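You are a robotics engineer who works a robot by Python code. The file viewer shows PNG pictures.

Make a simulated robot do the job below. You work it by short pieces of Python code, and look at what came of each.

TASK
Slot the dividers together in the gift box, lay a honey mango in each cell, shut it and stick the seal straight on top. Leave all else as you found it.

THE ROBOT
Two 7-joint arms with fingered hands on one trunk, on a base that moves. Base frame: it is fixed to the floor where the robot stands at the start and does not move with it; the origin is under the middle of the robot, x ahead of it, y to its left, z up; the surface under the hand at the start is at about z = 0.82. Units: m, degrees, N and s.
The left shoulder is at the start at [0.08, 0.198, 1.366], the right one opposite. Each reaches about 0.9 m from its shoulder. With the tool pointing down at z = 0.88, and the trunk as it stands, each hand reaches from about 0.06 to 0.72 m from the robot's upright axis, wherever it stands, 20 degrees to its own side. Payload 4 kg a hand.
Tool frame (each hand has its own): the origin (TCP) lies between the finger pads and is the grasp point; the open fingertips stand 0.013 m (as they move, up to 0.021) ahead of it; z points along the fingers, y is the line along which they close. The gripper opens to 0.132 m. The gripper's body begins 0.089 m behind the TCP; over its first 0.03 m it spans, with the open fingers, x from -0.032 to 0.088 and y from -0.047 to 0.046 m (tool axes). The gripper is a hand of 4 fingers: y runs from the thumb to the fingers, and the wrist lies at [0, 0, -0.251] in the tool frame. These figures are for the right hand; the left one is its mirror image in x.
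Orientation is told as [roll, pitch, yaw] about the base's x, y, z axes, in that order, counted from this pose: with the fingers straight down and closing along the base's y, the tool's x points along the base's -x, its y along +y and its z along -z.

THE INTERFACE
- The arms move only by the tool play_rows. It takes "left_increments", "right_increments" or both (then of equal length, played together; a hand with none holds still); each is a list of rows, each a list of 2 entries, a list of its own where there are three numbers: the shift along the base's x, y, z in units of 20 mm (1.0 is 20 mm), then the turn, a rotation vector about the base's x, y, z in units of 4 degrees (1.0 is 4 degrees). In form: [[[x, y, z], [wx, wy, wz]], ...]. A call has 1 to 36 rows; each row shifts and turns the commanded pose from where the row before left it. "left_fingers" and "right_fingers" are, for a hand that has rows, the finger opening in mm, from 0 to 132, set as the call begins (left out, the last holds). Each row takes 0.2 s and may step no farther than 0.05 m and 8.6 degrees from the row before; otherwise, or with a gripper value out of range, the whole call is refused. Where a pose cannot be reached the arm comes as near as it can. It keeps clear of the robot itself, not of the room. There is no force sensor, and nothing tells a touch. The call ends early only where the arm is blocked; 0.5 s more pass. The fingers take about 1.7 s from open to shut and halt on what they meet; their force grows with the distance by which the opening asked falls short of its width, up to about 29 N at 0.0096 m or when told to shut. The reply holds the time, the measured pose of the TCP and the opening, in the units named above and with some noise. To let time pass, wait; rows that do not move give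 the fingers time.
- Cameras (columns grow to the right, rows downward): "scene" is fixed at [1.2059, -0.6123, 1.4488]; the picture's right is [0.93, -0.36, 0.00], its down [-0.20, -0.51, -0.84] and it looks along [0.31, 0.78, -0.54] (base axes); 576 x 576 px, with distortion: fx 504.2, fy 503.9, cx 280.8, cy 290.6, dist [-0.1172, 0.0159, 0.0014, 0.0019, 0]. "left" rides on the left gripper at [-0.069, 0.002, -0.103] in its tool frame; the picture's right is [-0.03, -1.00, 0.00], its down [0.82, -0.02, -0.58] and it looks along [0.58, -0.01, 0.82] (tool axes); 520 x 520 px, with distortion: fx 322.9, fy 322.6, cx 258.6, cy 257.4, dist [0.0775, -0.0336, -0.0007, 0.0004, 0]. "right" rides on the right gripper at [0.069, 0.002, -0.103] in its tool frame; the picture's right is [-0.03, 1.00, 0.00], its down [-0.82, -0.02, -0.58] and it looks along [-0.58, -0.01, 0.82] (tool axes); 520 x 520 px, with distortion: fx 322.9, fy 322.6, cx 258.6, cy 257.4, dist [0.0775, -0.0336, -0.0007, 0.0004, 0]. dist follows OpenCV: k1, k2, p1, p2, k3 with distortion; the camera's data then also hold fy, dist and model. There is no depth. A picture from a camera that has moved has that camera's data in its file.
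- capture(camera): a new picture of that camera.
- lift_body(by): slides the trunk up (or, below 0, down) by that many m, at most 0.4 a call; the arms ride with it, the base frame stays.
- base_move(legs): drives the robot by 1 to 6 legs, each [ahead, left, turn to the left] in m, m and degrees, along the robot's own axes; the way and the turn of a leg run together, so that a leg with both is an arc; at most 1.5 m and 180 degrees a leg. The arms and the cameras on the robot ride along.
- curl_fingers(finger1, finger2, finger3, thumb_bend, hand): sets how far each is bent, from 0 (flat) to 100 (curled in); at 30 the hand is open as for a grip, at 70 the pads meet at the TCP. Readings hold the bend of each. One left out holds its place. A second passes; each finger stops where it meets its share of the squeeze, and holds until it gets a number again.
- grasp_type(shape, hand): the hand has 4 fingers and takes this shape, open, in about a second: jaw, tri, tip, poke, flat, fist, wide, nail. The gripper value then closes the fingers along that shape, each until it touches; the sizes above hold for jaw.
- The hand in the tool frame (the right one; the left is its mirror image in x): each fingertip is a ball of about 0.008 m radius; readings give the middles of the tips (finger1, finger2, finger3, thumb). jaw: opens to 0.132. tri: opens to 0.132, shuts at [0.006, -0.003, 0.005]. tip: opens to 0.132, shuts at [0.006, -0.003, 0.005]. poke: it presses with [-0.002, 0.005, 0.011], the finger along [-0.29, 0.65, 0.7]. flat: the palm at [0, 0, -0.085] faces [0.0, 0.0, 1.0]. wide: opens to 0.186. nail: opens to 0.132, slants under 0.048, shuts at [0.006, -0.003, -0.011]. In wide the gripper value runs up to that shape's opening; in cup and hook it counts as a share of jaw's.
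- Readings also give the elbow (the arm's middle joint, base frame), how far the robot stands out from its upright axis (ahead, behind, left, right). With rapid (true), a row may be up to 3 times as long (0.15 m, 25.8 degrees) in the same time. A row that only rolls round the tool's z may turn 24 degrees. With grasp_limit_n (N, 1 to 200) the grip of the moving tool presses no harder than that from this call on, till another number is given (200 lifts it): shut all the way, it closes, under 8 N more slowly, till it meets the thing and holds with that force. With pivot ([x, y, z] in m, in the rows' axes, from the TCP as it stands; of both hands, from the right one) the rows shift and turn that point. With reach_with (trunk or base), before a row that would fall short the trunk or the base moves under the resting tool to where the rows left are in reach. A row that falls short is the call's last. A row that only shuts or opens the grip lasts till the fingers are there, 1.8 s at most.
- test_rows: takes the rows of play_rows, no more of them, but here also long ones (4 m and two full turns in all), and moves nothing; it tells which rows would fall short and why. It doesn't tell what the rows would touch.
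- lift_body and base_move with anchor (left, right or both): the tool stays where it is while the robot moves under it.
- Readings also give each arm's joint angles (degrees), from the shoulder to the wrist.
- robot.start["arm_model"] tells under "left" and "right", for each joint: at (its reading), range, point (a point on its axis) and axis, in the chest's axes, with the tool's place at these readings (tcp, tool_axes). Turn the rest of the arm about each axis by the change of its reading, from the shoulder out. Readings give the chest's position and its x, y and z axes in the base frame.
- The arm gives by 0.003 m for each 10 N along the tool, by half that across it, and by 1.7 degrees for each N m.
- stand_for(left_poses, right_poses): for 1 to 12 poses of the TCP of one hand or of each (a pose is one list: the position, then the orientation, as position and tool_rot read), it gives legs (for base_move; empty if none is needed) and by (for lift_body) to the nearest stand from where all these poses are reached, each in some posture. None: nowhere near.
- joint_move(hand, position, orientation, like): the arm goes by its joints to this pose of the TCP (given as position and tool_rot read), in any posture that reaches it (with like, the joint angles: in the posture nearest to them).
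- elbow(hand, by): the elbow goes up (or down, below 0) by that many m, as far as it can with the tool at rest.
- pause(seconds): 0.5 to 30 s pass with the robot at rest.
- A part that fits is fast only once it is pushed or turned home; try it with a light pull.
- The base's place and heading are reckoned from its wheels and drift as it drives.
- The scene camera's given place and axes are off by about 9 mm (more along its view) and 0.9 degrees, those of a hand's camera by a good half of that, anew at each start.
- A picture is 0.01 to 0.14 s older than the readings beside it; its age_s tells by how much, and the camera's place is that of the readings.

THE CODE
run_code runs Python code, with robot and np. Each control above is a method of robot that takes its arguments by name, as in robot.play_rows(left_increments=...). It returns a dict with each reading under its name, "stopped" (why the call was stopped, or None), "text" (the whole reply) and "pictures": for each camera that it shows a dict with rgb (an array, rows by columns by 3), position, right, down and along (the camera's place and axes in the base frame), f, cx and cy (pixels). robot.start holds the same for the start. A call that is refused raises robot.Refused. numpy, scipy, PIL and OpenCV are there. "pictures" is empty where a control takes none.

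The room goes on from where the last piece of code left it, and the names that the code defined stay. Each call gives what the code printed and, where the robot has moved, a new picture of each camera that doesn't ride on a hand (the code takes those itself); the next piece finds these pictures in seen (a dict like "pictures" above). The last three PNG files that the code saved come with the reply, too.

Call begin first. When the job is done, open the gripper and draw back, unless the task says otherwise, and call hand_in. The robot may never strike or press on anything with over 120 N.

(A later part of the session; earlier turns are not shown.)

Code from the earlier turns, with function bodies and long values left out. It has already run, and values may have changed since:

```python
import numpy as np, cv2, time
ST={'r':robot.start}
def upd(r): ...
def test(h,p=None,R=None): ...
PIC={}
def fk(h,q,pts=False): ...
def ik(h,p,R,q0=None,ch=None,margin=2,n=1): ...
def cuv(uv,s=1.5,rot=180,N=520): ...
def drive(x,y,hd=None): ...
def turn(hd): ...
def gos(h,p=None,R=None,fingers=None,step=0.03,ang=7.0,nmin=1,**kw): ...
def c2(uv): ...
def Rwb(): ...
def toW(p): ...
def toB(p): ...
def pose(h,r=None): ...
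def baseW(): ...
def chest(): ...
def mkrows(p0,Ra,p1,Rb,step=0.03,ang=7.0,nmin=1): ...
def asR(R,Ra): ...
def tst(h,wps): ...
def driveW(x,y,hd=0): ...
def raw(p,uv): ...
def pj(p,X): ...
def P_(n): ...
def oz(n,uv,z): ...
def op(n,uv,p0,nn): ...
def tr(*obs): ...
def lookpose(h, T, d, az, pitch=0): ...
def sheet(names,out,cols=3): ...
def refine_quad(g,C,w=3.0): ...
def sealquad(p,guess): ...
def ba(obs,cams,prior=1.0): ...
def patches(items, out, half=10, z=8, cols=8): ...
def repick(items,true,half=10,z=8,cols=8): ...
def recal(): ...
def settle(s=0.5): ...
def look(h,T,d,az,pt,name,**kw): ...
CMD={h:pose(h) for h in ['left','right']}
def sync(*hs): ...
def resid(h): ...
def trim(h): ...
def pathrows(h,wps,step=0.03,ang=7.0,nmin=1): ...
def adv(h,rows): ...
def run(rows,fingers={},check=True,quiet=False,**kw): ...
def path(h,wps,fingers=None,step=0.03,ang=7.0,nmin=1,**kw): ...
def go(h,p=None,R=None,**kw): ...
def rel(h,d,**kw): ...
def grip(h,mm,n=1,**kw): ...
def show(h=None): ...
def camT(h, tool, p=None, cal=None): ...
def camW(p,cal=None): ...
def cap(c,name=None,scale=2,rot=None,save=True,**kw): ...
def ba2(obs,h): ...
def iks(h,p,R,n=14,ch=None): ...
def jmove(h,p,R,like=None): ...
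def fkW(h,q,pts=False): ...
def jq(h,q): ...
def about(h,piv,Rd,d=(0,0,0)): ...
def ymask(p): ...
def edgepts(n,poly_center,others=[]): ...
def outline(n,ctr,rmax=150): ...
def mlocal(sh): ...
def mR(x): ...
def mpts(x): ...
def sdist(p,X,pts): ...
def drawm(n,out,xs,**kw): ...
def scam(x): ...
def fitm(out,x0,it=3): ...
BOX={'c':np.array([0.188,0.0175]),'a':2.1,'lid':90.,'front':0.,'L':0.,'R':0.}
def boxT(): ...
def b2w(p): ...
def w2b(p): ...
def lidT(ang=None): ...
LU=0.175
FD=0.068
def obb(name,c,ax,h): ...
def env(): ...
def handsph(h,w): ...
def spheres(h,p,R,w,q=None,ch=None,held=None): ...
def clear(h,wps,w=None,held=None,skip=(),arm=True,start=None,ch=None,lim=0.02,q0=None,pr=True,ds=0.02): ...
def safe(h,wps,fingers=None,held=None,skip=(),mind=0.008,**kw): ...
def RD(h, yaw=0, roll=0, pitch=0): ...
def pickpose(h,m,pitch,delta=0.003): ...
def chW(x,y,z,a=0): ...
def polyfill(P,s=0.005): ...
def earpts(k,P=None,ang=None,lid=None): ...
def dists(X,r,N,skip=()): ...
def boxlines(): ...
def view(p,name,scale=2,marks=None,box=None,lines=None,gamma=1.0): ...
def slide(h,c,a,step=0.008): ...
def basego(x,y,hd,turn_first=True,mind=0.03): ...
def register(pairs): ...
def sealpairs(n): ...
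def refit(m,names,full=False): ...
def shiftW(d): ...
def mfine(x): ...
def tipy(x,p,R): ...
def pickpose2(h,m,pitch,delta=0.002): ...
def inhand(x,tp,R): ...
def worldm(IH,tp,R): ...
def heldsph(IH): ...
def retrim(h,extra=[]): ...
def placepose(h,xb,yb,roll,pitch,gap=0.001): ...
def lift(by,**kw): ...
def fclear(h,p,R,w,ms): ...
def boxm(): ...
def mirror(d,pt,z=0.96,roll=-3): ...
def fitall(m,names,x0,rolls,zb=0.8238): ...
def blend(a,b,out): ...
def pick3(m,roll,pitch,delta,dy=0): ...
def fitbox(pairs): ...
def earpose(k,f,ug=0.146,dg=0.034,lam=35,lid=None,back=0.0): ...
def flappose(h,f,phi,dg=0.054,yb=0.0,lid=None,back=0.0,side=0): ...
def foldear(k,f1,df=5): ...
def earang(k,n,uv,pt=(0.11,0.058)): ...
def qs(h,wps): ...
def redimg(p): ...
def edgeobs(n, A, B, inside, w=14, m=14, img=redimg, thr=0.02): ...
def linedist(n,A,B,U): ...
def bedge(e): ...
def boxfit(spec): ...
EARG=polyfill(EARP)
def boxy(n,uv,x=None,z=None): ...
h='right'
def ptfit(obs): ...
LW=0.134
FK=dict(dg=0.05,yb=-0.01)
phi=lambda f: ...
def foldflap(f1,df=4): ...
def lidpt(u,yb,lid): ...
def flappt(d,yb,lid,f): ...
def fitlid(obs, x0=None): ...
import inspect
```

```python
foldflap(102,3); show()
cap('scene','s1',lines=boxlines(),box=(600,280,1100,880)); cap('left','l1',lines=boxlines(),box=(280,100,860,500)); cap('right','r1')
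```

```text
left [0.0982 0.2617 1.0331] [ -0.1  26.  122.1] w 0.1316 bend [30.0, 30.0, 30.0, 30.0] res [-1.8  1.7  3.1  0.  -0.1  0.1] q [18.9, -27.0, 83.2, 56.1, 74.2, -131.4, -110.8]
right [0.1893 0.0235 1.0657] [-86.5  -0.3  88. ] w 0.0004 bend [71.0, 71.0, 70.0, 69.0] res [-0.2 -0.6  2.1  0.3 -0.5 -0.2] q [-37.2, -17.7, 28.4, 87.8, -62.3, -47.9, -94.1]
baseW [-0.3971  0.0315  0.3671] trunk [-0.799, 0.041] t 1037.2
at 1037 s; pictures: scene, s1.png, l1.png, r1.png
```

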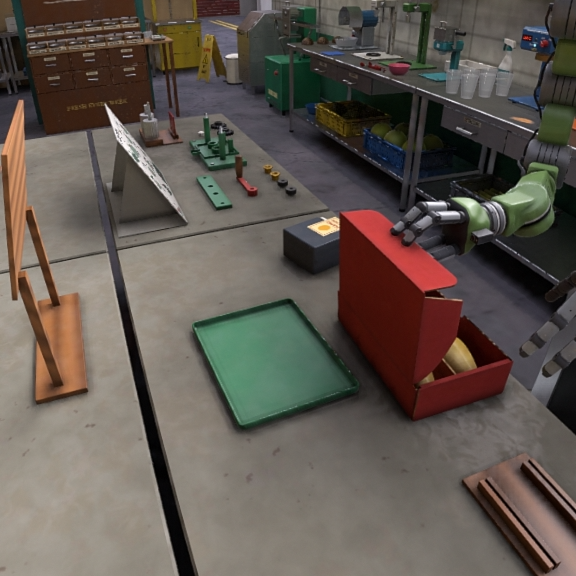

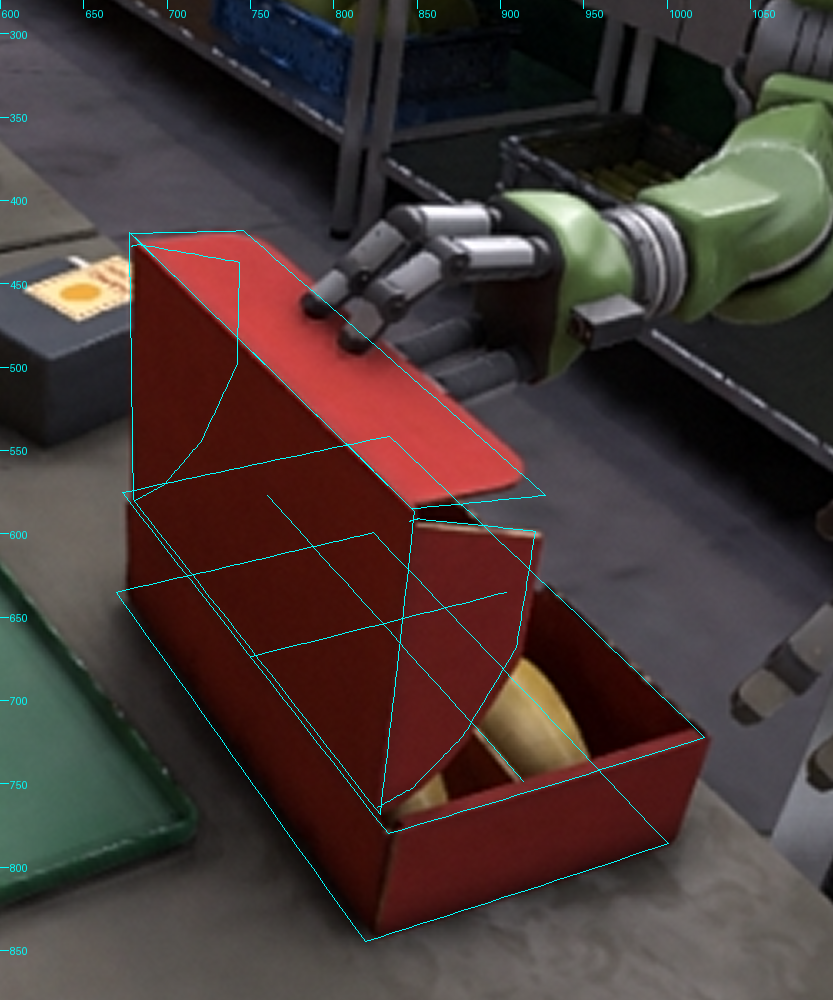

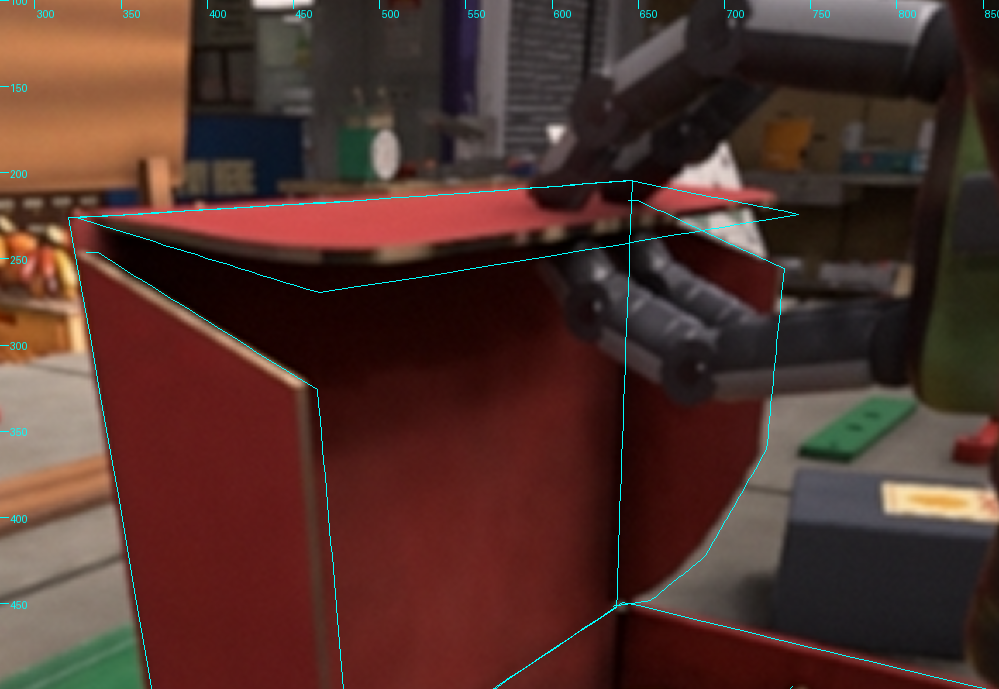

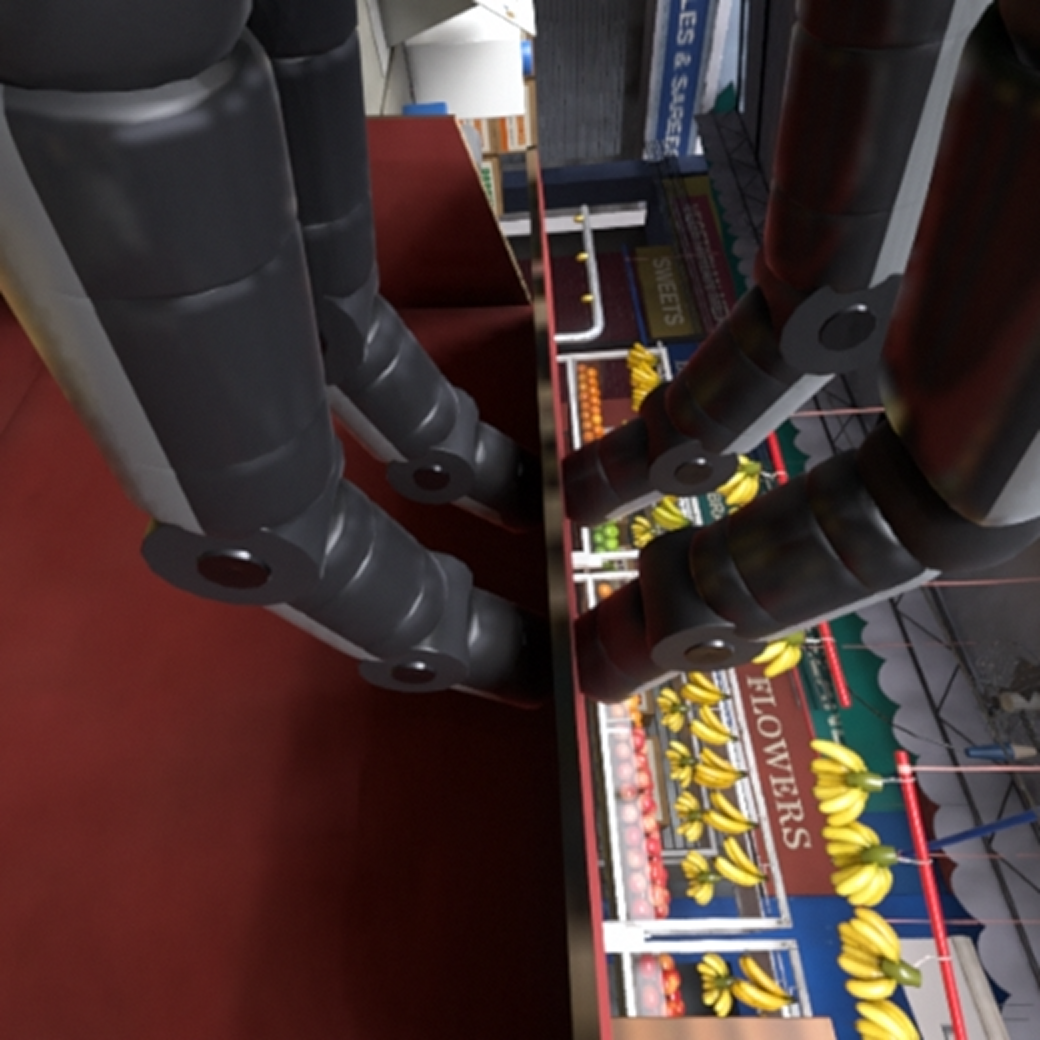

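```python
def cz(box,uv):
    s=1000/max(box[2]-box[0],box[3]-box[1]); return np.array([box[0]+uv[0]/s,box[1]+uv[1]/s])
B=(280,100,860,500)
fitlid([('l1','flap',FD,None,cz(B,(420,250))),('l1','flap',FD,None,cz(B,(560,233))),('l1','lid',LU,LW+0.002,cz(B,(72,220)))])
print(EARG)
for f in [104,106,108,110]:
    print(f, tst('right',[flappose('right',f,phi(f),**FK)]))
```

```text
lid, flap [94.2 97.7] res [ 0.4 -0.4 -0.  -1.5]
[[0.0015 0.    ]
 [0.0115 0.    ]
 [0.0115 0.01  ]
 [0.0115 0.02  ]
 [0.0215 0.    ]
 [0.0215 0.01  ]
 [0.0215 0.02  ]
 [0.0215 0.03  ]
 [0.0315 0.    ]
 [0.0315 0.01  ]
 [0.0315 0.02  ]
 [0.0315 0.03  ]
 [0.0315 0.04  ]
 [0.0415 0.    ]
 [0.0415 0.01  ]
 [0.0415 0.02  ]
 [0.0415 0.03  ]
 [0.0415 0.04  ]
 [0.0515 0.    ]
 [0.0515 0.01  ]
 [0.0515 0.02  ]
 [0.0515 0.03  ]
 [0.0515 0.04  ]
 [0.0515 0.05  ]
 [0.0615 0.    ]
 [0.0615 0.01  ]
 [0.0615 0.02  ]
 [0.0615 0.03  ]
 [0.0615 0.04  ]
 [0.0615 0.05  ]
 [0.0715 0.    ]
 [0.0715 0.01  ]
 [0.0715 0.02  ]
 [0.0715 0.03  ]
 [0.0715 0.04  ]
 [0.0715 0.05  ]
 [0.0715 0.06  ]
 [0.0815 0.    ]
 [0.0815 0.01  ]
 [0.0815 0.02  ]
 [0.0815 0.03  ]
 [0.0815 0.04  ]
 [0.0815 0.05  ]
 [0.0815 0.06  ]
 [0.0915 0.    ]
 [0.0915 0.01  ]
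 [0.0915 0.02  ]
 [0.0915 0.03  ]
 [0.0915 0.04  ]
 [0.0915 0.05  ]
 [0.0915 0.06  ]
 [0.1015 0.    ]
 [0.1015 0.01  ]
 [0.1015 0.02  ]
 [0.1015 0.03  ]
 [0.1015 0.04  ]
 [0.1015 0.05  ]
 [0.1015 0.06  ]
 [0.1115 0.    ]
 [0.1115 0.01  ]
 [0.1115 0.02  ]
 [0.1115 0.03  ]
 [0.1115 0.04  ]
 [0.1115 0.05  ]
 [0.1115 0.06  ]
 [0.1215 0.    ]
 [0.1215 0.01  ]
 [0.1215 0.02  ]
 [0.1215 0.03  ]
 [0.1215 0.04  ]
 [0.1215 0.05  ]
 [0.1215 0.06  ]
 [0.1315 0.    ]
 [0.1315 0.01  ]
 [0.1315 0.02  ]
 [0.1315 0.03  ]
 [0.1315 0.04  ]
 [0.1315 0.05  ]
 [0.1315 0.06  ]
 [0.1415 0.    ]
 [0.1415 0.01  ]
 [0.1415 0.02  ]
 [0.1415 0.03  ]
 [0.1415 0.04  ]
 [0.1415 0.05  ]
 [0.1415 0.06  ]
 [0.1515 0.    ]
 [0.1515 0.01  ]
 [0.1515 0.02  ]
 [0.1515 0.03  ]
 [0.1515 0.04  ]
 [0.1615 0.    ]
 [0.1615 0.01  ]
 [0.168  0.    ]
 [0.1631 0.    ]
 [0.1582 0.    ]
 [0.1533 0.    ]
 [0.1484 0.    ]
 [0.1435 0.    ]
 [0.1386 0.    ]
 [0.1337 0.    ]
 [0.1288 0.    ]
 [0.1239 0.    ]
 [0.119  0.    ]
 [0.1141 0.    ]
 [0.1092 0.    ]
 [0.1043 0.    ]
 [0.0994 0.    ]
 [0.0945 0.    ]
 [0.0896 0.    ]
 [0.0848 0.    ]
 [0.0799 0.    ]
 [0.075  0.    ]
 [0.0701 0.    ]
 [0.0652 0.    ]
 [0.0603 0.    ]
 [0.0554 0.    ]
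 [0.0505 0.    ]
 [0.0456 0.    ]
 [0.0407 0.    ]
 [0.0358 0.    ]
 [0.0309 0.    ]
 [0.026  0.    ]
 [0.0211 0.    ]
 [0.0162 0.    ]
 [0.0113 0.    ]
 [0.0064 0.    ]
 [0.0015 0.    ]
 [0.0015 0.    ]
 [0.0029 0.0045]
 [0.0043 0.009 ]
 [0.0056 0.0135]
 [0.007  0.018 ]
 [0.007  0.018 ]
 [0.0104 0.0214]
 [0.0139 0.0249]
 [0.0173 0.0283]
 [0.0207 0.0317]
 [0.0241 0.0351]
 [0.0276 0.0386]
 [0.031  0.042 ]
 [0.031  0.042 ]
 [0.0352 0.044 ]
 [0.0395 0.046 ]
 [0.0437 0.048 ]
 [0.0479 0.05  ]
 [0.0521 0.052 ]
 [0.0564 0.054 ]
 [0.0606 0.056 ]
 [0.0648 0.058 ]
 [0.069  0.06  ]
 [0.0733 0.062 ]
 [0.0775 0.064 ]
 [0.0775 0.064 ]
 [0.0822 0.064 ]
 [0.0869 0.064 ]
 [0.0915 0.064 ]
 [0.0962 0.064 ]
 [0.1009 0.064 ]
 [0.1056 0.064 ]
 [0.1102 0.064 ]
 [0.1149 0.064 ]
 [0.1196 0.064 ]
 [0.1243 0.064 ]
 [0.129  0.064 ]
 [0.1336 0.064 ]
 [0.1383 0.064 ]
 [0.143  0.064 ]
 [0.143  0.064 ]
 [0.1448 0.0597]
 [0.1466 0.0554]
 [0.1484 0.0511]
 [0.1501 0.0469]
 [0.1519 0.0426]
 [0.1537 0.0383]
 [0.1555 0.034 ]
 [0.1573 0.0297]
 [0.1591 0.0254]
 [0.1609 0.0211]
 [0.1626 0.0169]
 [0.1644 0.0126]
 [0.1662 0.0083]
 [0.168  0.004 ]
 [0.168  0.004 ]
 [0.168  0.    ]]
104 every row is in reach
106 every row is in reach
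108 every row is in reach
110 every row is in reach
at 1037 s; pictures: scene
```

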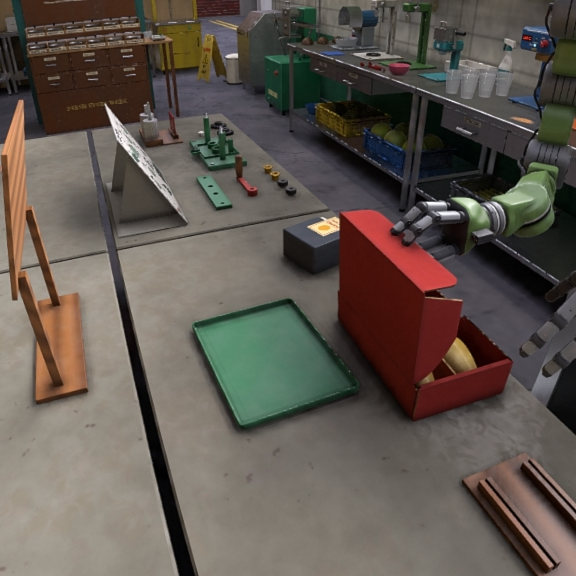

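```python
foldflap(68,5); show('right')
grip('right',30)
p,R=CMD['right']; go('right',p-R[:,2]*0.06)
show('right')
cap('scene','s1',lines=boxlines(),box=(600,280,1100,880)); cap('left','l1',lines=boxlines())
```

```text
right [0.1946 0.0235 1.0932] [-60.6  -0.1  88.3] w 0.0004 bend [71.0, 71.0, 71.0, 69.0] res [-0.2 -0.3 -1.4  0.1 -0.3  0.1] q [-33.3, -19.0, 50.5, 86.3, -11.0, -78.7, -123.6]
right [0.1417 0.0244 1.1225] [-60.5  -0.1  88.2] w 0.0297 bend [61.0, 61.0, 61.0, 61.0] res [-1.1 -1.1 -1.8  0.1 -0.2  0. ] q [-38.8, -27.5, 55.0, 94.6, -11.4, -86.4, -119.2]
at 1042 s; pictures: scene, s1.png, l1.png
```

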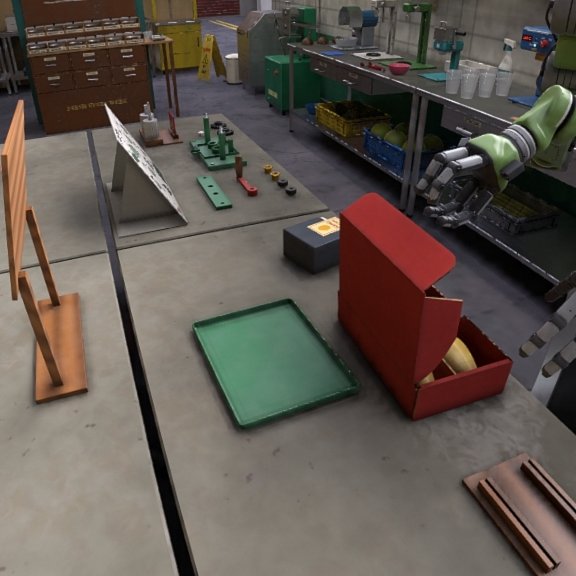

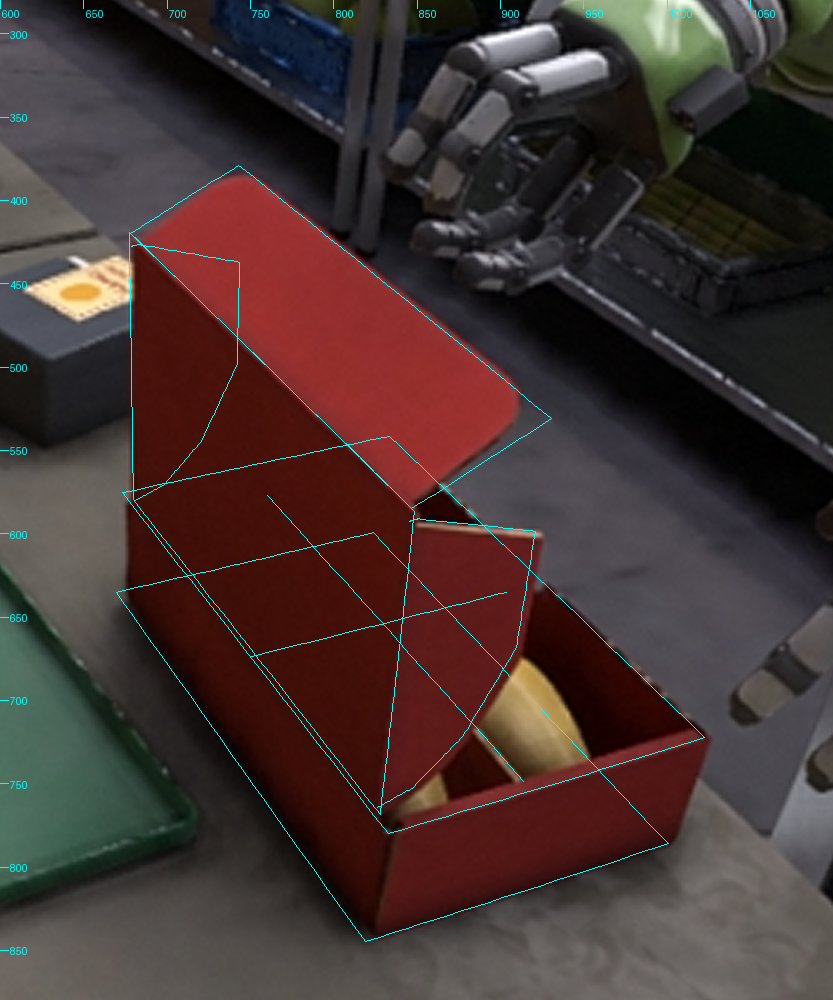

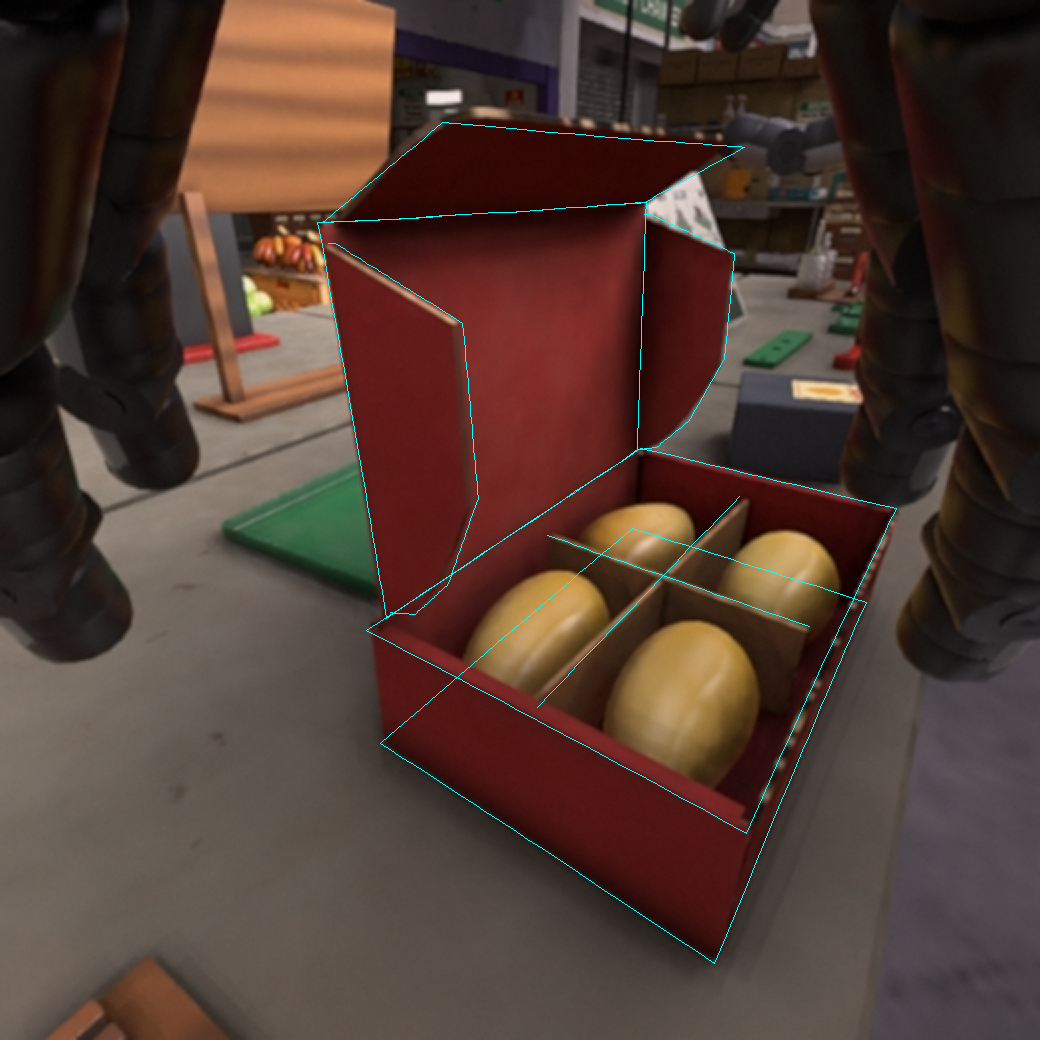

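```python
BOX['front']=66
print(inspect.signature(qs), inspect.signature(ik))
def lidpush(th,yb=0.04,pitch=8,gap=0.0,u0=0.162,yaw=0):
    H,u,y,n=lidT(th); R=RD('left',BOX['a']+yaw,0,pitch)
    c=H+u*(u0-0.008*np.radians(max(0,94-th)))+y*yb+n*(0.0095+gap)
    tips=np.array([[sx*0.018,sy*0.008,0.005] for sx in(1,-1) for sy in (1,-1)])@R.T
    k=(tips@n).argmin(); t=tips[np.abs(tips@n-(tips@n).min())<0.002].mean(0)
    if th<30: t=tips[(tips@u).argsort()[-2:]].mean(0)
    return c-t,R
for pitch in (0,8,15):
    for th in (97,80,60,40,20,0):
        p,R=lidpush(th,pitch=pitch); e,ea,q=ik('left',p,R,q0=ST['r']['left_joint angles'])
        print(pitch,th,np.round(p,3),round(e,4),round(ea,2),np.round(q))
def tuck(xb,z,yb=-0.01,yaw=0,pitch=55):
    R=RD('right',BOX['a']+yaw,0,pitch)
    tips=np.array([[sx*0.018,sy*0.008,0.005] for sx in(1,-1) for sy in (1,-1)])@R.T
    ex=boxT()[1][:,0]; t=tips[(tips@ex).argmax()]
    return b2w([xb-0.008,yb,z])-t,R
for yaw in (0,15,30):
  for pitch in (45,55):
    for xb,z in ((-0.13,0.93),(-0.085,0.907)):
        p,R=tuck(xb,z,yaw=yaw,pitch=pitch); e,ea,q=ik('right',p,R,q0=ST['r']['right_joint angles'])
        print(yaw,pitch,np.round(p,3),round(e,4),round(ea,2),np.round(q))
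```

```text
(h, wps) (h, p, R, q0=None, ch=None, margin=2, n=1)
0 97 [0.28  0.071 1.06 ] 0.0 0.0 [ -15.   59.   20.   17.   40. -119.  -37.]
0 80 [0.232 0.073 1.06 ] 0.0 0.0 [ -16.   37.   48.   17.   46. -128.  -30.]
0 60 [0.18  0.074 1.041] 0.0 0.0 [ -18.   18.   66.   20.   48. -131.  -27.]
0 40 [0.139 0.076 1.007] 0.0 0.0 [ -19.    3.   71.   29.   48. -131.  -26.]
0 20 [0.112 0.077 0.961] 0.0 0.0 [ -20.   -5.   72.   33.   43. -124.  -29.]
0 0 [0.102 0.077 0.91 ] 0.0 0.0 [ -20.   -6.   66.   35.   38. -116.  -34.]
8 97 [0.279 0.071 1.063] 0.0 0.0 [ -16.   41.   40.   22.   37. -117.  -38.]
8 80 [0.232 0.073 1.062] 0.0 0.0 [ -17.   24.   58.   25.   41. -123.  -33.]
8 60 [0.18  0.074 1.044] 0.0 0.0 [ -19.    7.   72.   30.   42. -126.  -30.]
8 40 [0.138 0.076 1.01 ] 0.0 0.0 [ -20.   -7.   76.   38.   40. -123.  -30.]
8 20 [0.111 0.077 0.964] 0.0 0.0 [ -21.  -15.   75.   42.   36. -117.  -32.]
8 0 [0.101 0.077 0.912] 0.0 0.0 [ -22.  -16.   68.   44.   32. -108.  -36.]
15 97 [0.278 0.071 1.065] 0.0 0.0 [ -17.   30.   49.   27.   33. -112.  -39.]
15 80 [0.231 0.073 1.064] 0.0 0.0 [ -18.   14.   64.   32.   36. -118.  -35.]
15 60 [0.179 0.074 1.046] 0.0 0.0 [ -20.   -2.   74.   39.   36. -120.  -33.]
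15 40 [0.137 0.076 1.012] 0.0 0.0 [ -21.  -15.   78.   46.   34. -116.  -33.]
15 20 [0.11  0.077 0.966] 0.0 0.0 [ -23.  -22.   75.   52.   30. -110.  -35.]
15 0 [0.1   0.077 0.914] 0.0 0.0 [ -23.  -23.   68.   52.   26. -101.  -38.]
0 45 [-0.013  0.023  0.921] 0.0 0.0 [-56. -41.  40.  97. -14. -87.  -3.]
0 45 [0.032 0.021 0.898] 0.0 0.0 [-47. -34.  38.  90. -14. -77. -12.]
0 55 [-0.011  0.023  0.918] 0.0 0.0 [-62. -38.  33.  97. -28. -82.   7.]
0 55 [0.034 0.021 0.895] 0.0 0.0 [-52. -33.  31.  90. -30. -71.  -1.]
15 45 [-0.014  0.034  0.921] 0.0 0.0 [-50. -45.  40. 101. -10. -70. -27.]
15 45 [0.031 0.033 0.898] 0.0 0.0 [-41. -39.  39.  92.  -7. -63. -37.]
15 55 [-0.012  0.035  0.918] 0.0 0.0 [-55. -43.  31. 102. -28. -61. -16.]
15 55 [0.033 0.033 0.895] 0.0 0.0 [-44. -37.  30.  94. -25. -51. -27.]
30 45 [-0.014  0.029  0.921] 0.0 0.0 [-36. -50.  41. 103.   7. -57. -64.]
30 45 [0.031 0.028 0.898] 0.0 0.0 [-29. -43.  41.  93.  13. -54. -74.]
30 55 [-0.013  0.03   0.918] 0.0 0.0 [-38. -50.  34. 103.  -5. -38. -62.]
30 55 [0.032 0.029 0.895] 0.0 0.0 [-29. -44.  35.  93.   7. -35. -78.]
at 1042 s; pictures: none, as the robot has not moved
```

```python
c0,C0=chest()
for dx,dz in ((0,0),(0,0.04),(-0.04,0),(-0.06,0)):
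  ch=(c0+np.array([dx,0,dz]),C0)
  print('chest',dx,dz, 'left',[ (round(ik('left',*lidpush(97,pitch=pt),q0=[-17,30,49,27,33,-112,-39],ch=ch)[0],3),round(ik('left',*lidpush(97,pitch=pt),q0=[-17,30,49,27,33,-112,-39],ch=ch)[2][1])) for pt in (8,15,25)])
  for yaw in (-15,0):
   for pitch in (35,45,55):
    o=[]
    for xb,z in ((-0.125,0.925),(-0.085,0.907)):
        p,R=tuck(xb,z,yb=-0.02,yaw=yaw,pitch=pitch); e,ea,q=ik('right',p,R,q0=[-50,-35,38,90,-14,-77,-12],ch=ch)
        o.append((round(e,4),np.round(q[:4]).tolist()))
    print('  ',yaw,pitch,o)
```

```text
chest 0 0 left [(np.float64(0.0), 41), (np.float64(0.0), 30), (np.float64(0.0), 17)]
   -15 35 [(np.float64(0.0), [-52.0, -35.0, 48.0, 88.0]), (np.float64(0.0), [-46.0, -29.0, 44.0, 83.0])]
   -15 45 [(np.float64(0.0), [-59.0, -34.0, 42.0, 88.0]), (np.float64(0.0), [-52.0, -28.0, 39.0, 83.0])]
   -15 55 [(np.float64(0.0), [-64.0, -32.0, 36.0, 86.0]), (np.float64(0.0), [-57.0, -26.0, 33.0, 81.0])]
   0 35 [(np.float64(0.0), [-47.0, -41.0, 46.0, 95.0]), (np.float64(0.0), [-41.0, -34.0, 43.0, 90.0])]
   0 45 [(np.float64(0.0), [-53.0, -42.0, 40.0, 97.0]), (np.float64(0.0), [-46.0, -36.0, 38.0, 91.0])]
   0 55 [(np.float64(0.0), [-59.0, -40.0, 34.0, 95.0]), (np.float64(0.0), [-51.0, -35.0, 33.0, 90.0])]
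chest 0 0.04 left [(np.float64(0.0), 41), (np.float64(0.0), 29), (np.float64(0.0), 16)]
   -15 35 [(np.float64(0.0), [-52.0, -33.0, 43.0, 84.0]), (np.float64(0.0), [-46.0, -26.0, 39.0, 79.0])]
   -15 45 [(np.float64(0.0), [-59.0, -31.0, 37.0, 84.0]), (np.float64(0.0), [-52.0, -25.0, 34.0, 79.0])]
   -15 55 [(np.float64(0.0), [-64.0, -28.0, 32.0, 81.0]), (np.float64(0.0), [-57.0, -23.0, 29.0, 76.0])]
   0 35 [(np.float64(0.0), [-47.0, -38.0, 41.0, 91.0]), (np.float64(0.0), [-41.0, -32.0, 39.0, 85.0])]
   0 45 [(np.float64(0.0), [-53.0, -39.0, 36.0, 92.0]), (np.float64(0.0), [-46.0, -33.0, 34.0, 86.0])]
   0 55 [(np.float64(0.0), [-59.0, -37.0, 31.0, 89.0]), (np.float64(0.0), [-51.0, -31.0, 28.0, 84.0])]
chest -0.04 0 left [(np.float64(0.0), 62), (np.float64(0.0), 45), (np.float64(0.0), 29)]
   -15 35 [(np.float64(0.0), [-46.0, -29.0, 47.0, 84.0]), (np.float64(0.0), [-41.0, -22.0, 43.0, 78.0])]
   -15 45 [(np.float64(0.0), [-52.0, -29.0, 41.0, 85.0]), (np.float64(0.0), [-46.0, -23.0, 38.0, 79.0])]
   -15 55 [(np.float64(0.0), [-57.0, -27.0, 35.0, 84.0]), (np.float64(0.0), [-50.0, -21.0, 32.0, 78.0])]
   0 35 [(np.float64(0.0), [-41.0, -35.0, 45.0, 91.0]), (np.float64(0.0), [-36.0, -28.0, 42.0, 84.0])]
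   0 45 [(np.float64(0.0), [-46.0, -37.0, 40.0, 93.0]), (np.float64(0.0), [-40.0, -30.0, 38.0, 86.0])]
   0 55 [(np.float64(0.0), [-51.0, -36.0, 34.0, 92.0]), (np.float64(0.0), [-44.0, -30.0, 33.0, 86.0])]
chest -0.06 0 left [(np.float64(0.001), 82), (np.float64(0.0), 55), (np.float64(0.0), 36)]
   -15 35 [(np.float64(0.0), [-44.0, -26.0, 46.0, 82.0]), (np.float64(0.0), [-39.0, -19.0, 42.0, 76.0])]
   -15 45 [(np.float64(0.0), [-49.0, -26.0, 40.0, 83.0]), (np.float64(0.0), [-44.0, -20.0, 37.0, 77.0])]
   -15 55 [(np.float64(0.0), [-54.0, -25.0, 35.0, 82.0]), (np.float64(0.0), [-48.0, -19.0, 32.0, 76.0])]
   0 35 [(np.float64(0.0), [-38.0, -32.0, 45.0, 88.0]), (np.float64(0.0), [-34.0, -24.0, 42.0, 82.0])]
   0 45 [(np.float64(0.0), [-43.0, -34.0, 40.0, 91.0]), (np.float64(0.0), [-37.0, -27.0, 37.0, 84.0])]
   0 55 [(np.float64(0.0), [-47.0, -34.0, 35.0, 90.0]), (np.float64(0.0), [-41.0, -27.0, 32.0, 84.0])]
at 1042 s; pictures: none, as the robot has not moved
```

```python
wr=[([0.11,-0.08,1.12],RD('right',70,30,15)),([0.07,-0.17,1.03],RD('right',50,0,30))]
print(qs('right',wr)); safe('right',wr,fingers=132)
p1,R1=lidpush(94.2,pitch=8,gap=0.018)
wl=[([0.12,0.26,1.16],RD('left',-50,0,20)),([0.24,0.16,1.17],RD('left',-15,0,12)),(p1+[0,0,0.09],R1)]
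print(qs('left',wl)); safe('left',wl[:1]); safe('left',wl[1:],fingers=0)
show()
cap('right','r1',lines=boxlines()); cap('left','l1',lines=boxlines())
```

```text
q2 [-30 -33 -35 -39 -40 -39] last [  18  -39   80   72   71 -124 -107    0] miss 0.0
[[ -31.2172  -30.0077   61.8336   94.8389    4.9962  -97.5501 -118.4413    0.    ]
 [ -22.0171  -32.8785   69.5168   92.8962   21.9182 -108.9196 -115.7181    0.    ]
 [ -12.1703  -35.0477   78.2151   86.9079   38.4439 -119.7796 -111.732     0.    ]
 [  -2.0527  -38.6481   79.3343   84.7123   49.6191 -119.9517 -109.5051    0.    ]
 [   8.5846  -40.229    79.9493   79.7294   60.843  -121.0826 -108.279     0.    ]
 [  18.4534  -39.2957   79.9914   72.0294   71.0506 -123.575  -107.1323    0.    ]]
right near {} 
right near {} 
off aim right [ 1.7 -2.7 -3.1  0.  -0.1 -0.2]
q2 [-25 -21 -13  -3  10  25  32  41  52] last [ -16   52   40   19   44 -128  -31    0] miss 0.0
[[  16.7223  -24.8063   89.445    51.148    74.9779 -136.0146 -102.467     0.    ]
 [  15.0688  -20.9721   95.       46.6206   78.6302 -143.808   -91.5695    0.    ]
 [  13.4845  -13.4907   95.       45.4375   88.8759 -158.1185  -74.2866    0.    ]
 [   5.6758   -3.1717   88.1088   42.2372   77.3786 -152.2383  -63.5841    0.    ]
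 [  -1.2502    9.6882   79.5741   36.1378   66.7682 -147.1569  -52.5104    0.    ]
 [  -6.7385   24.5925   68.2669   28.8901   57.4196 -142.103   -42.219     0.    ]
 [ -10.0671   31.9779   61.0089   25.6526   53.0248 -138.3403  -38.0544    0.    ]
 [ -13.126    40.8993   51.7742   22.0838   48.5332 -133.7859  -34.1975    0.    ]
 [ -15.7643   51.5304   40.034    18.5064   43.9991 -128.2928  -31.0485    0.    ]]
left near {} 
left near {} 
left near {} 
left [0.29   0.0717 1.1532] [ -0.3   7.9 177.8] w 0.0586 bend [54.0, 53.0, 54.0, 51.0] res [ 0.8  0.9  0.7  0.3  0.1 -0.3] q [-15.7, 49.1, 43.1, 18.2, 44.1, -128.8, -31.2]
right [ 0.0718 -0.174   1.0267] [ -0.1 -30.2  49.9] w 0.1319 bend [30.0, 30.0, 30.0, 30.0] res [ 1.8 -4.  -3.3  0.1 -0.2 -0.2] q [19.2, -38.9, 77.0, 75.0, 71.5, -123.8, -107.5]
baseW [-0.3971  0.0315  0.3671] trunk [-0.81, 0.03] t 1048.9
at 1051 s; pictures: scene, r1.png, l1.png
```

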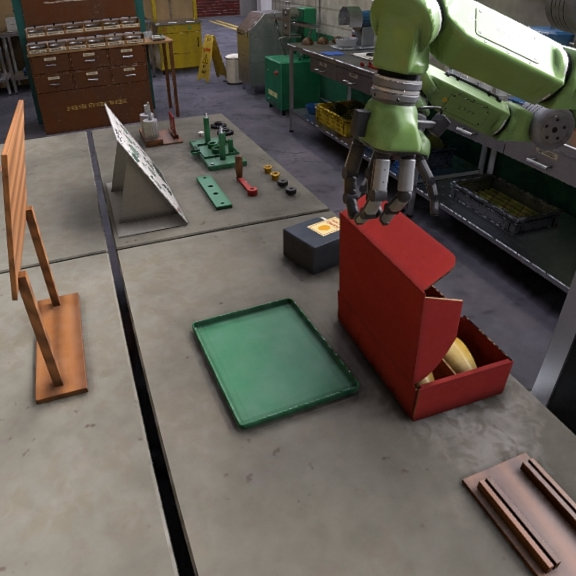

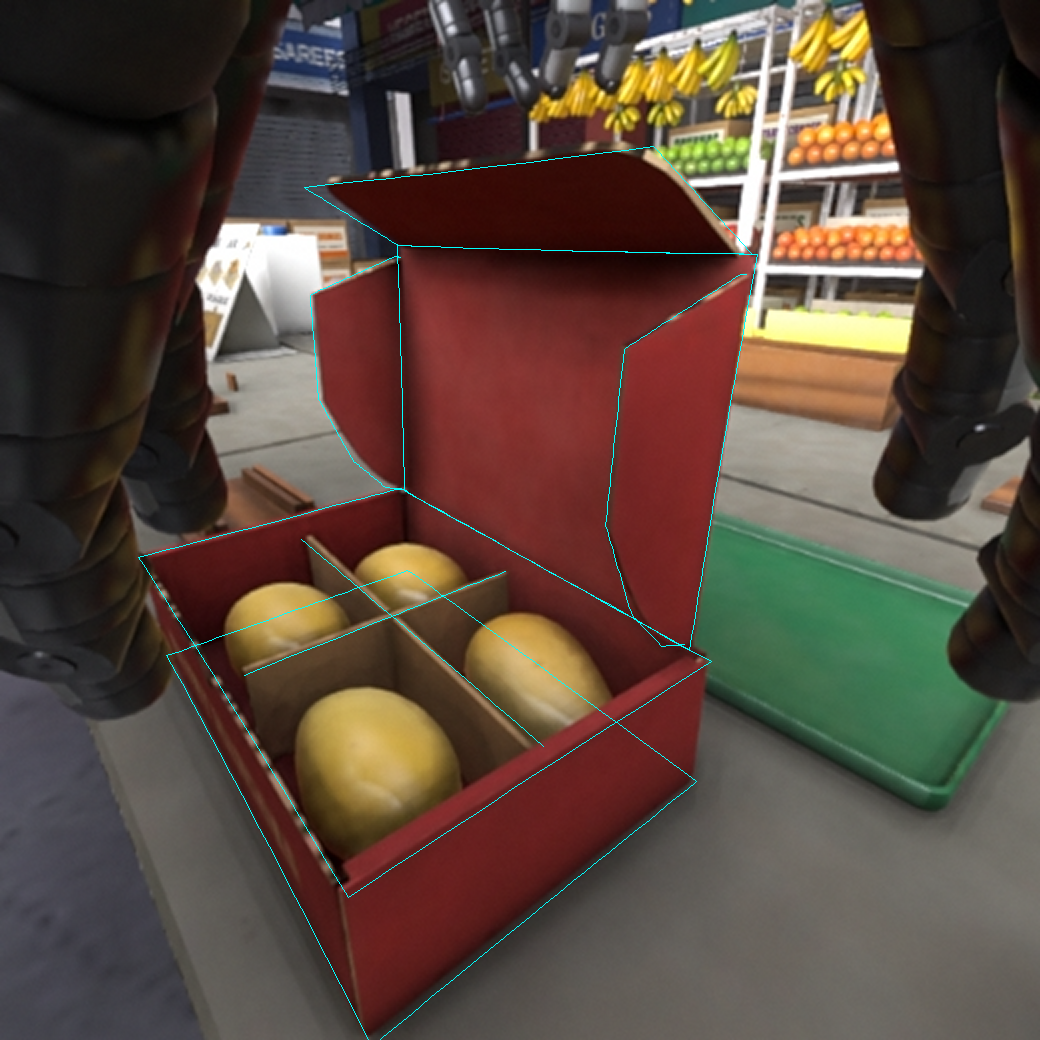

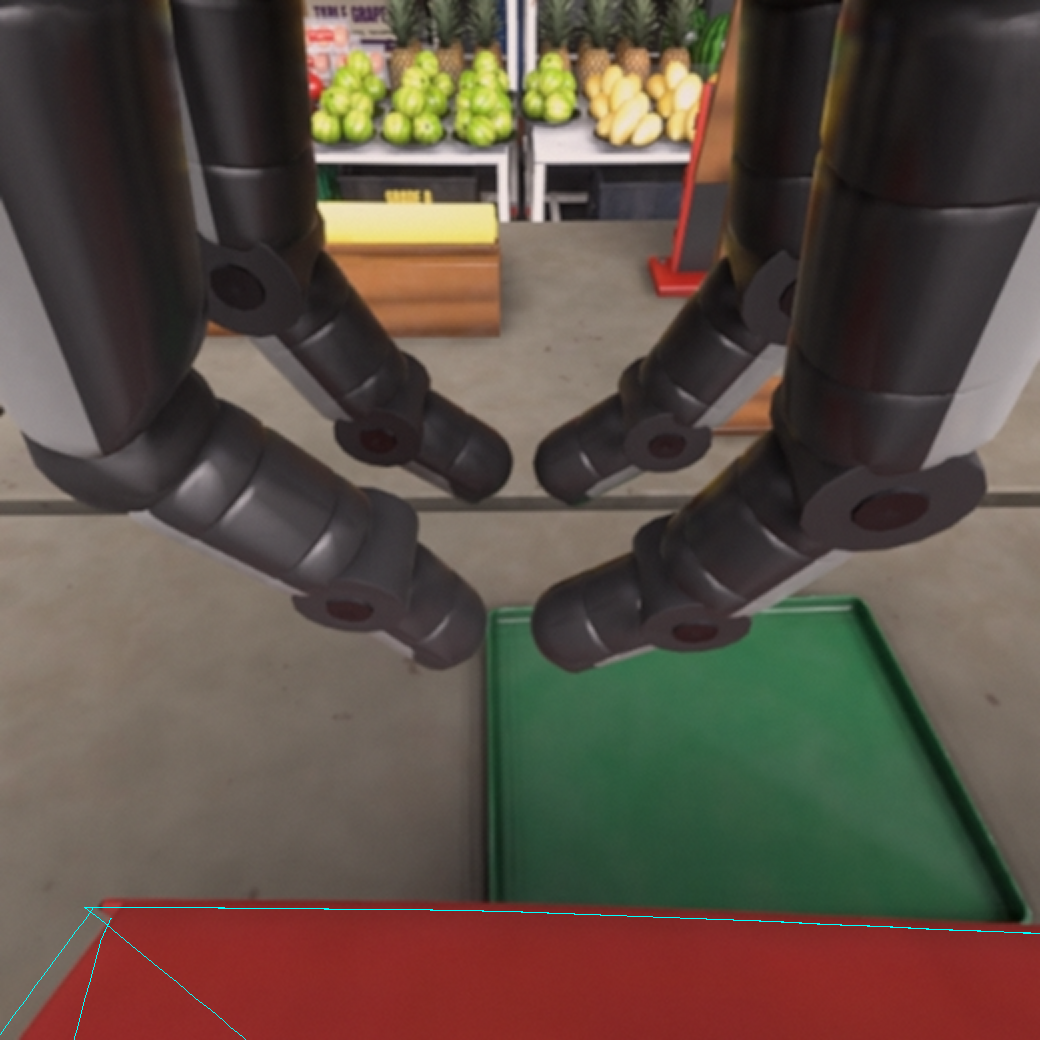

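```python
grip('left',0,grasp_limit_n=25)
safe('left',[(p1,R1)],mind=0.005)
def shutto(th,d=3.0,**kw):
    t0=BOX['lid']; n=int(np.ceil(abs(th-t0)/d))
    path('left',[lidpush(t,**kw) for t in np.linspace(t0,th,n+1)],step=0.015); BOX['lid']=th
shutto(75)
show()
cap('scene','s1',lines=boxlines(),box=(600,280,1100,880)); cap('right','r1',lines=boxlines()); cap('left','l1',lines=boxlines())
```

```text
left near {'lid': (14, 'finger', 0), 'front': (14, 'finger', 0)} 
left [0.2164 0.0739 1.0617] [ -0.2   8.  177.8] w 0.0 bend [71.0, 71.0, 71.0, 70.0] res [-1.5  0.8  2.4  0.2 -0.  -0.3] q [-17.6, 18.0, 59.9, 32.7, 44.1, -129.2, -29.2]
right [ 0.0715 -0.1736  1.027 ] [ -0.1 -30.2  49.9] w 0.1319 bend [30.0, 30.0, 30.0, 30.0] res [ 1.5 -3.6 -3.   0.1 -0.2 -0.2] q [19.1, -39.3, 78.1, 74.2, 71.5, -123.8, -107.5]
baseW [-0.3971  0.0315  0.3671] trunk [-0.81, 0.03] t 1055.0
at 1055 s; pictures: scene, s1.png, r1.png, l1.png
```

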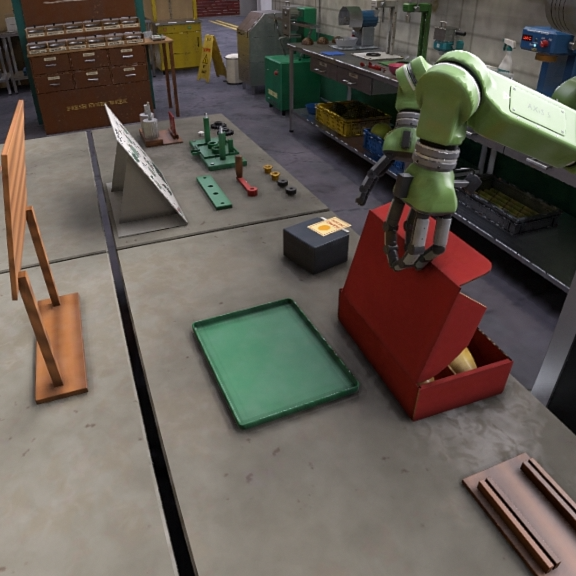

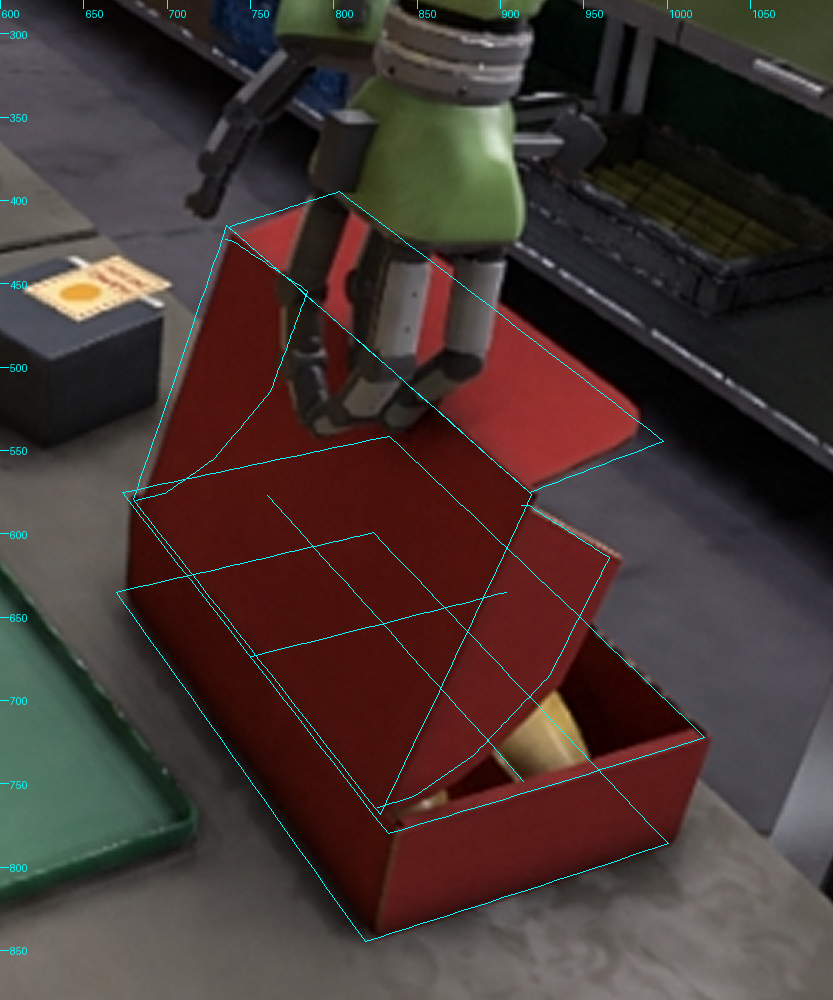

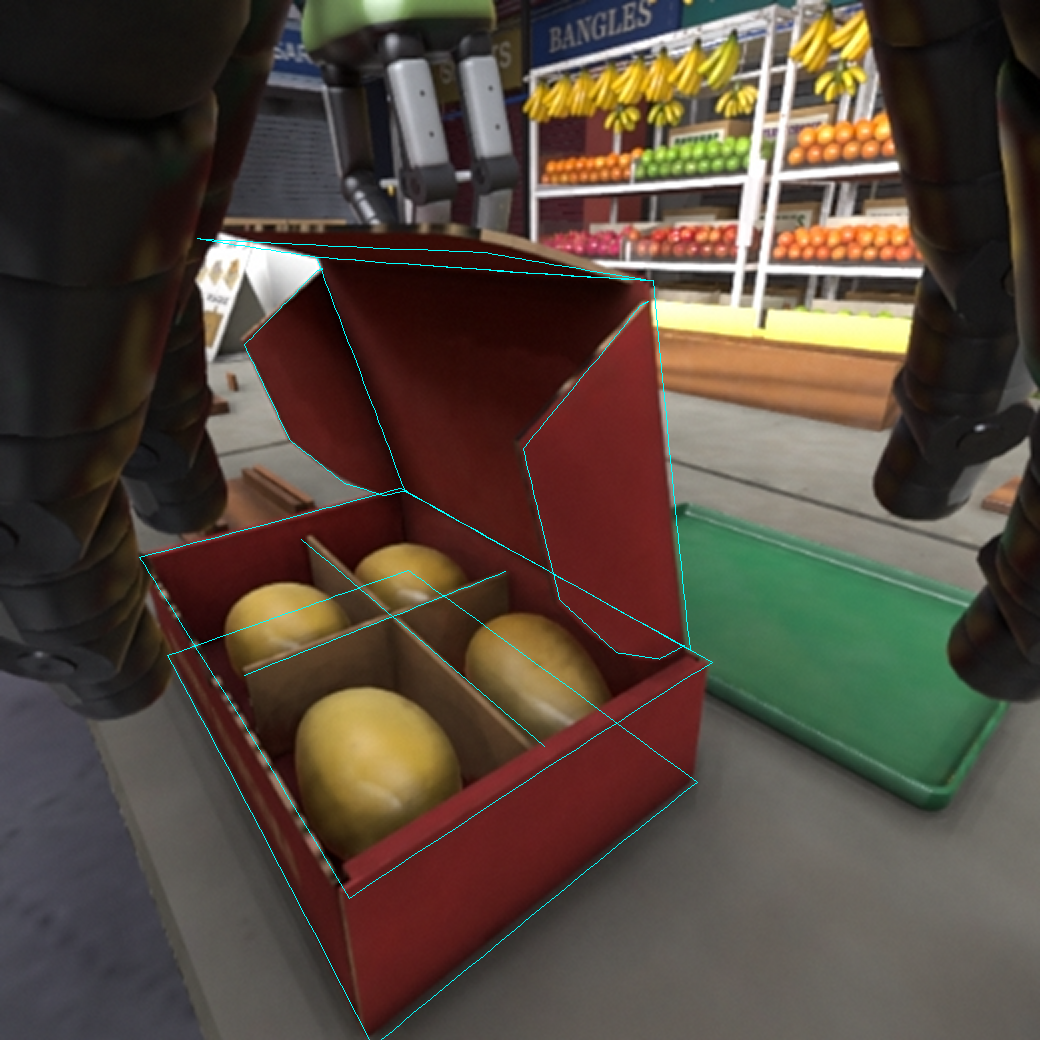

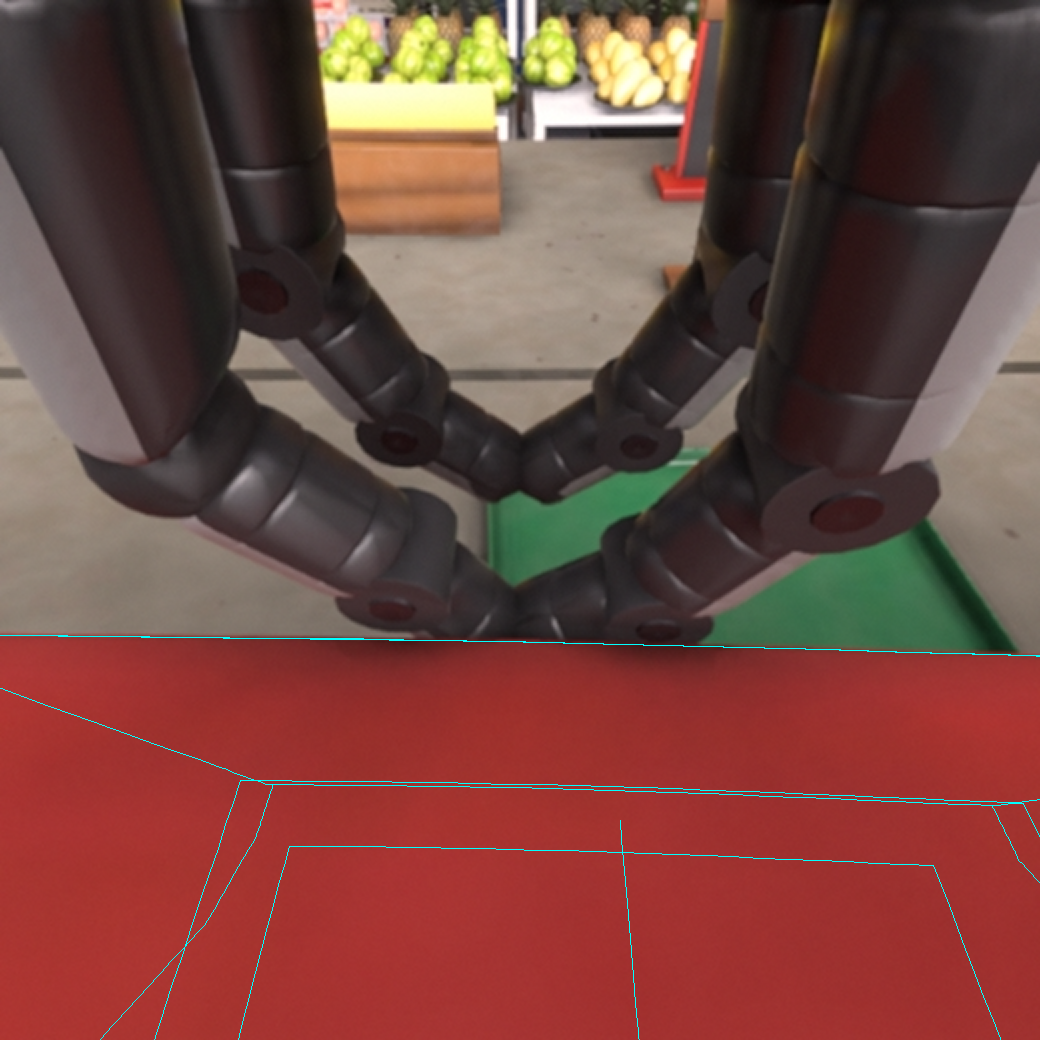

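```python
shutto(55)
show('left')
cap('scene','s1',lines=boxlines(),box=(620,380,1100,880)); cap('right','r1',lines=boxlines()); view(PIC['r1'],'r2',box=(130,330,760,900),gamma=0.7)
```

```text
left [0.1678 0.0772 1.0379] [ -0.2   8.  177.8] w 0.0 bend [71.0, 71.0, 71.0, 70.0] res [-0.2  2.4  1.3  0.2 -0.  -0.3] q [-19.0, 2.4, 68.9, 40.2, 45.0, -130.8, -26.8]
at 1057 s; pictures: scene, s1.png, r1.png, r2.png
```

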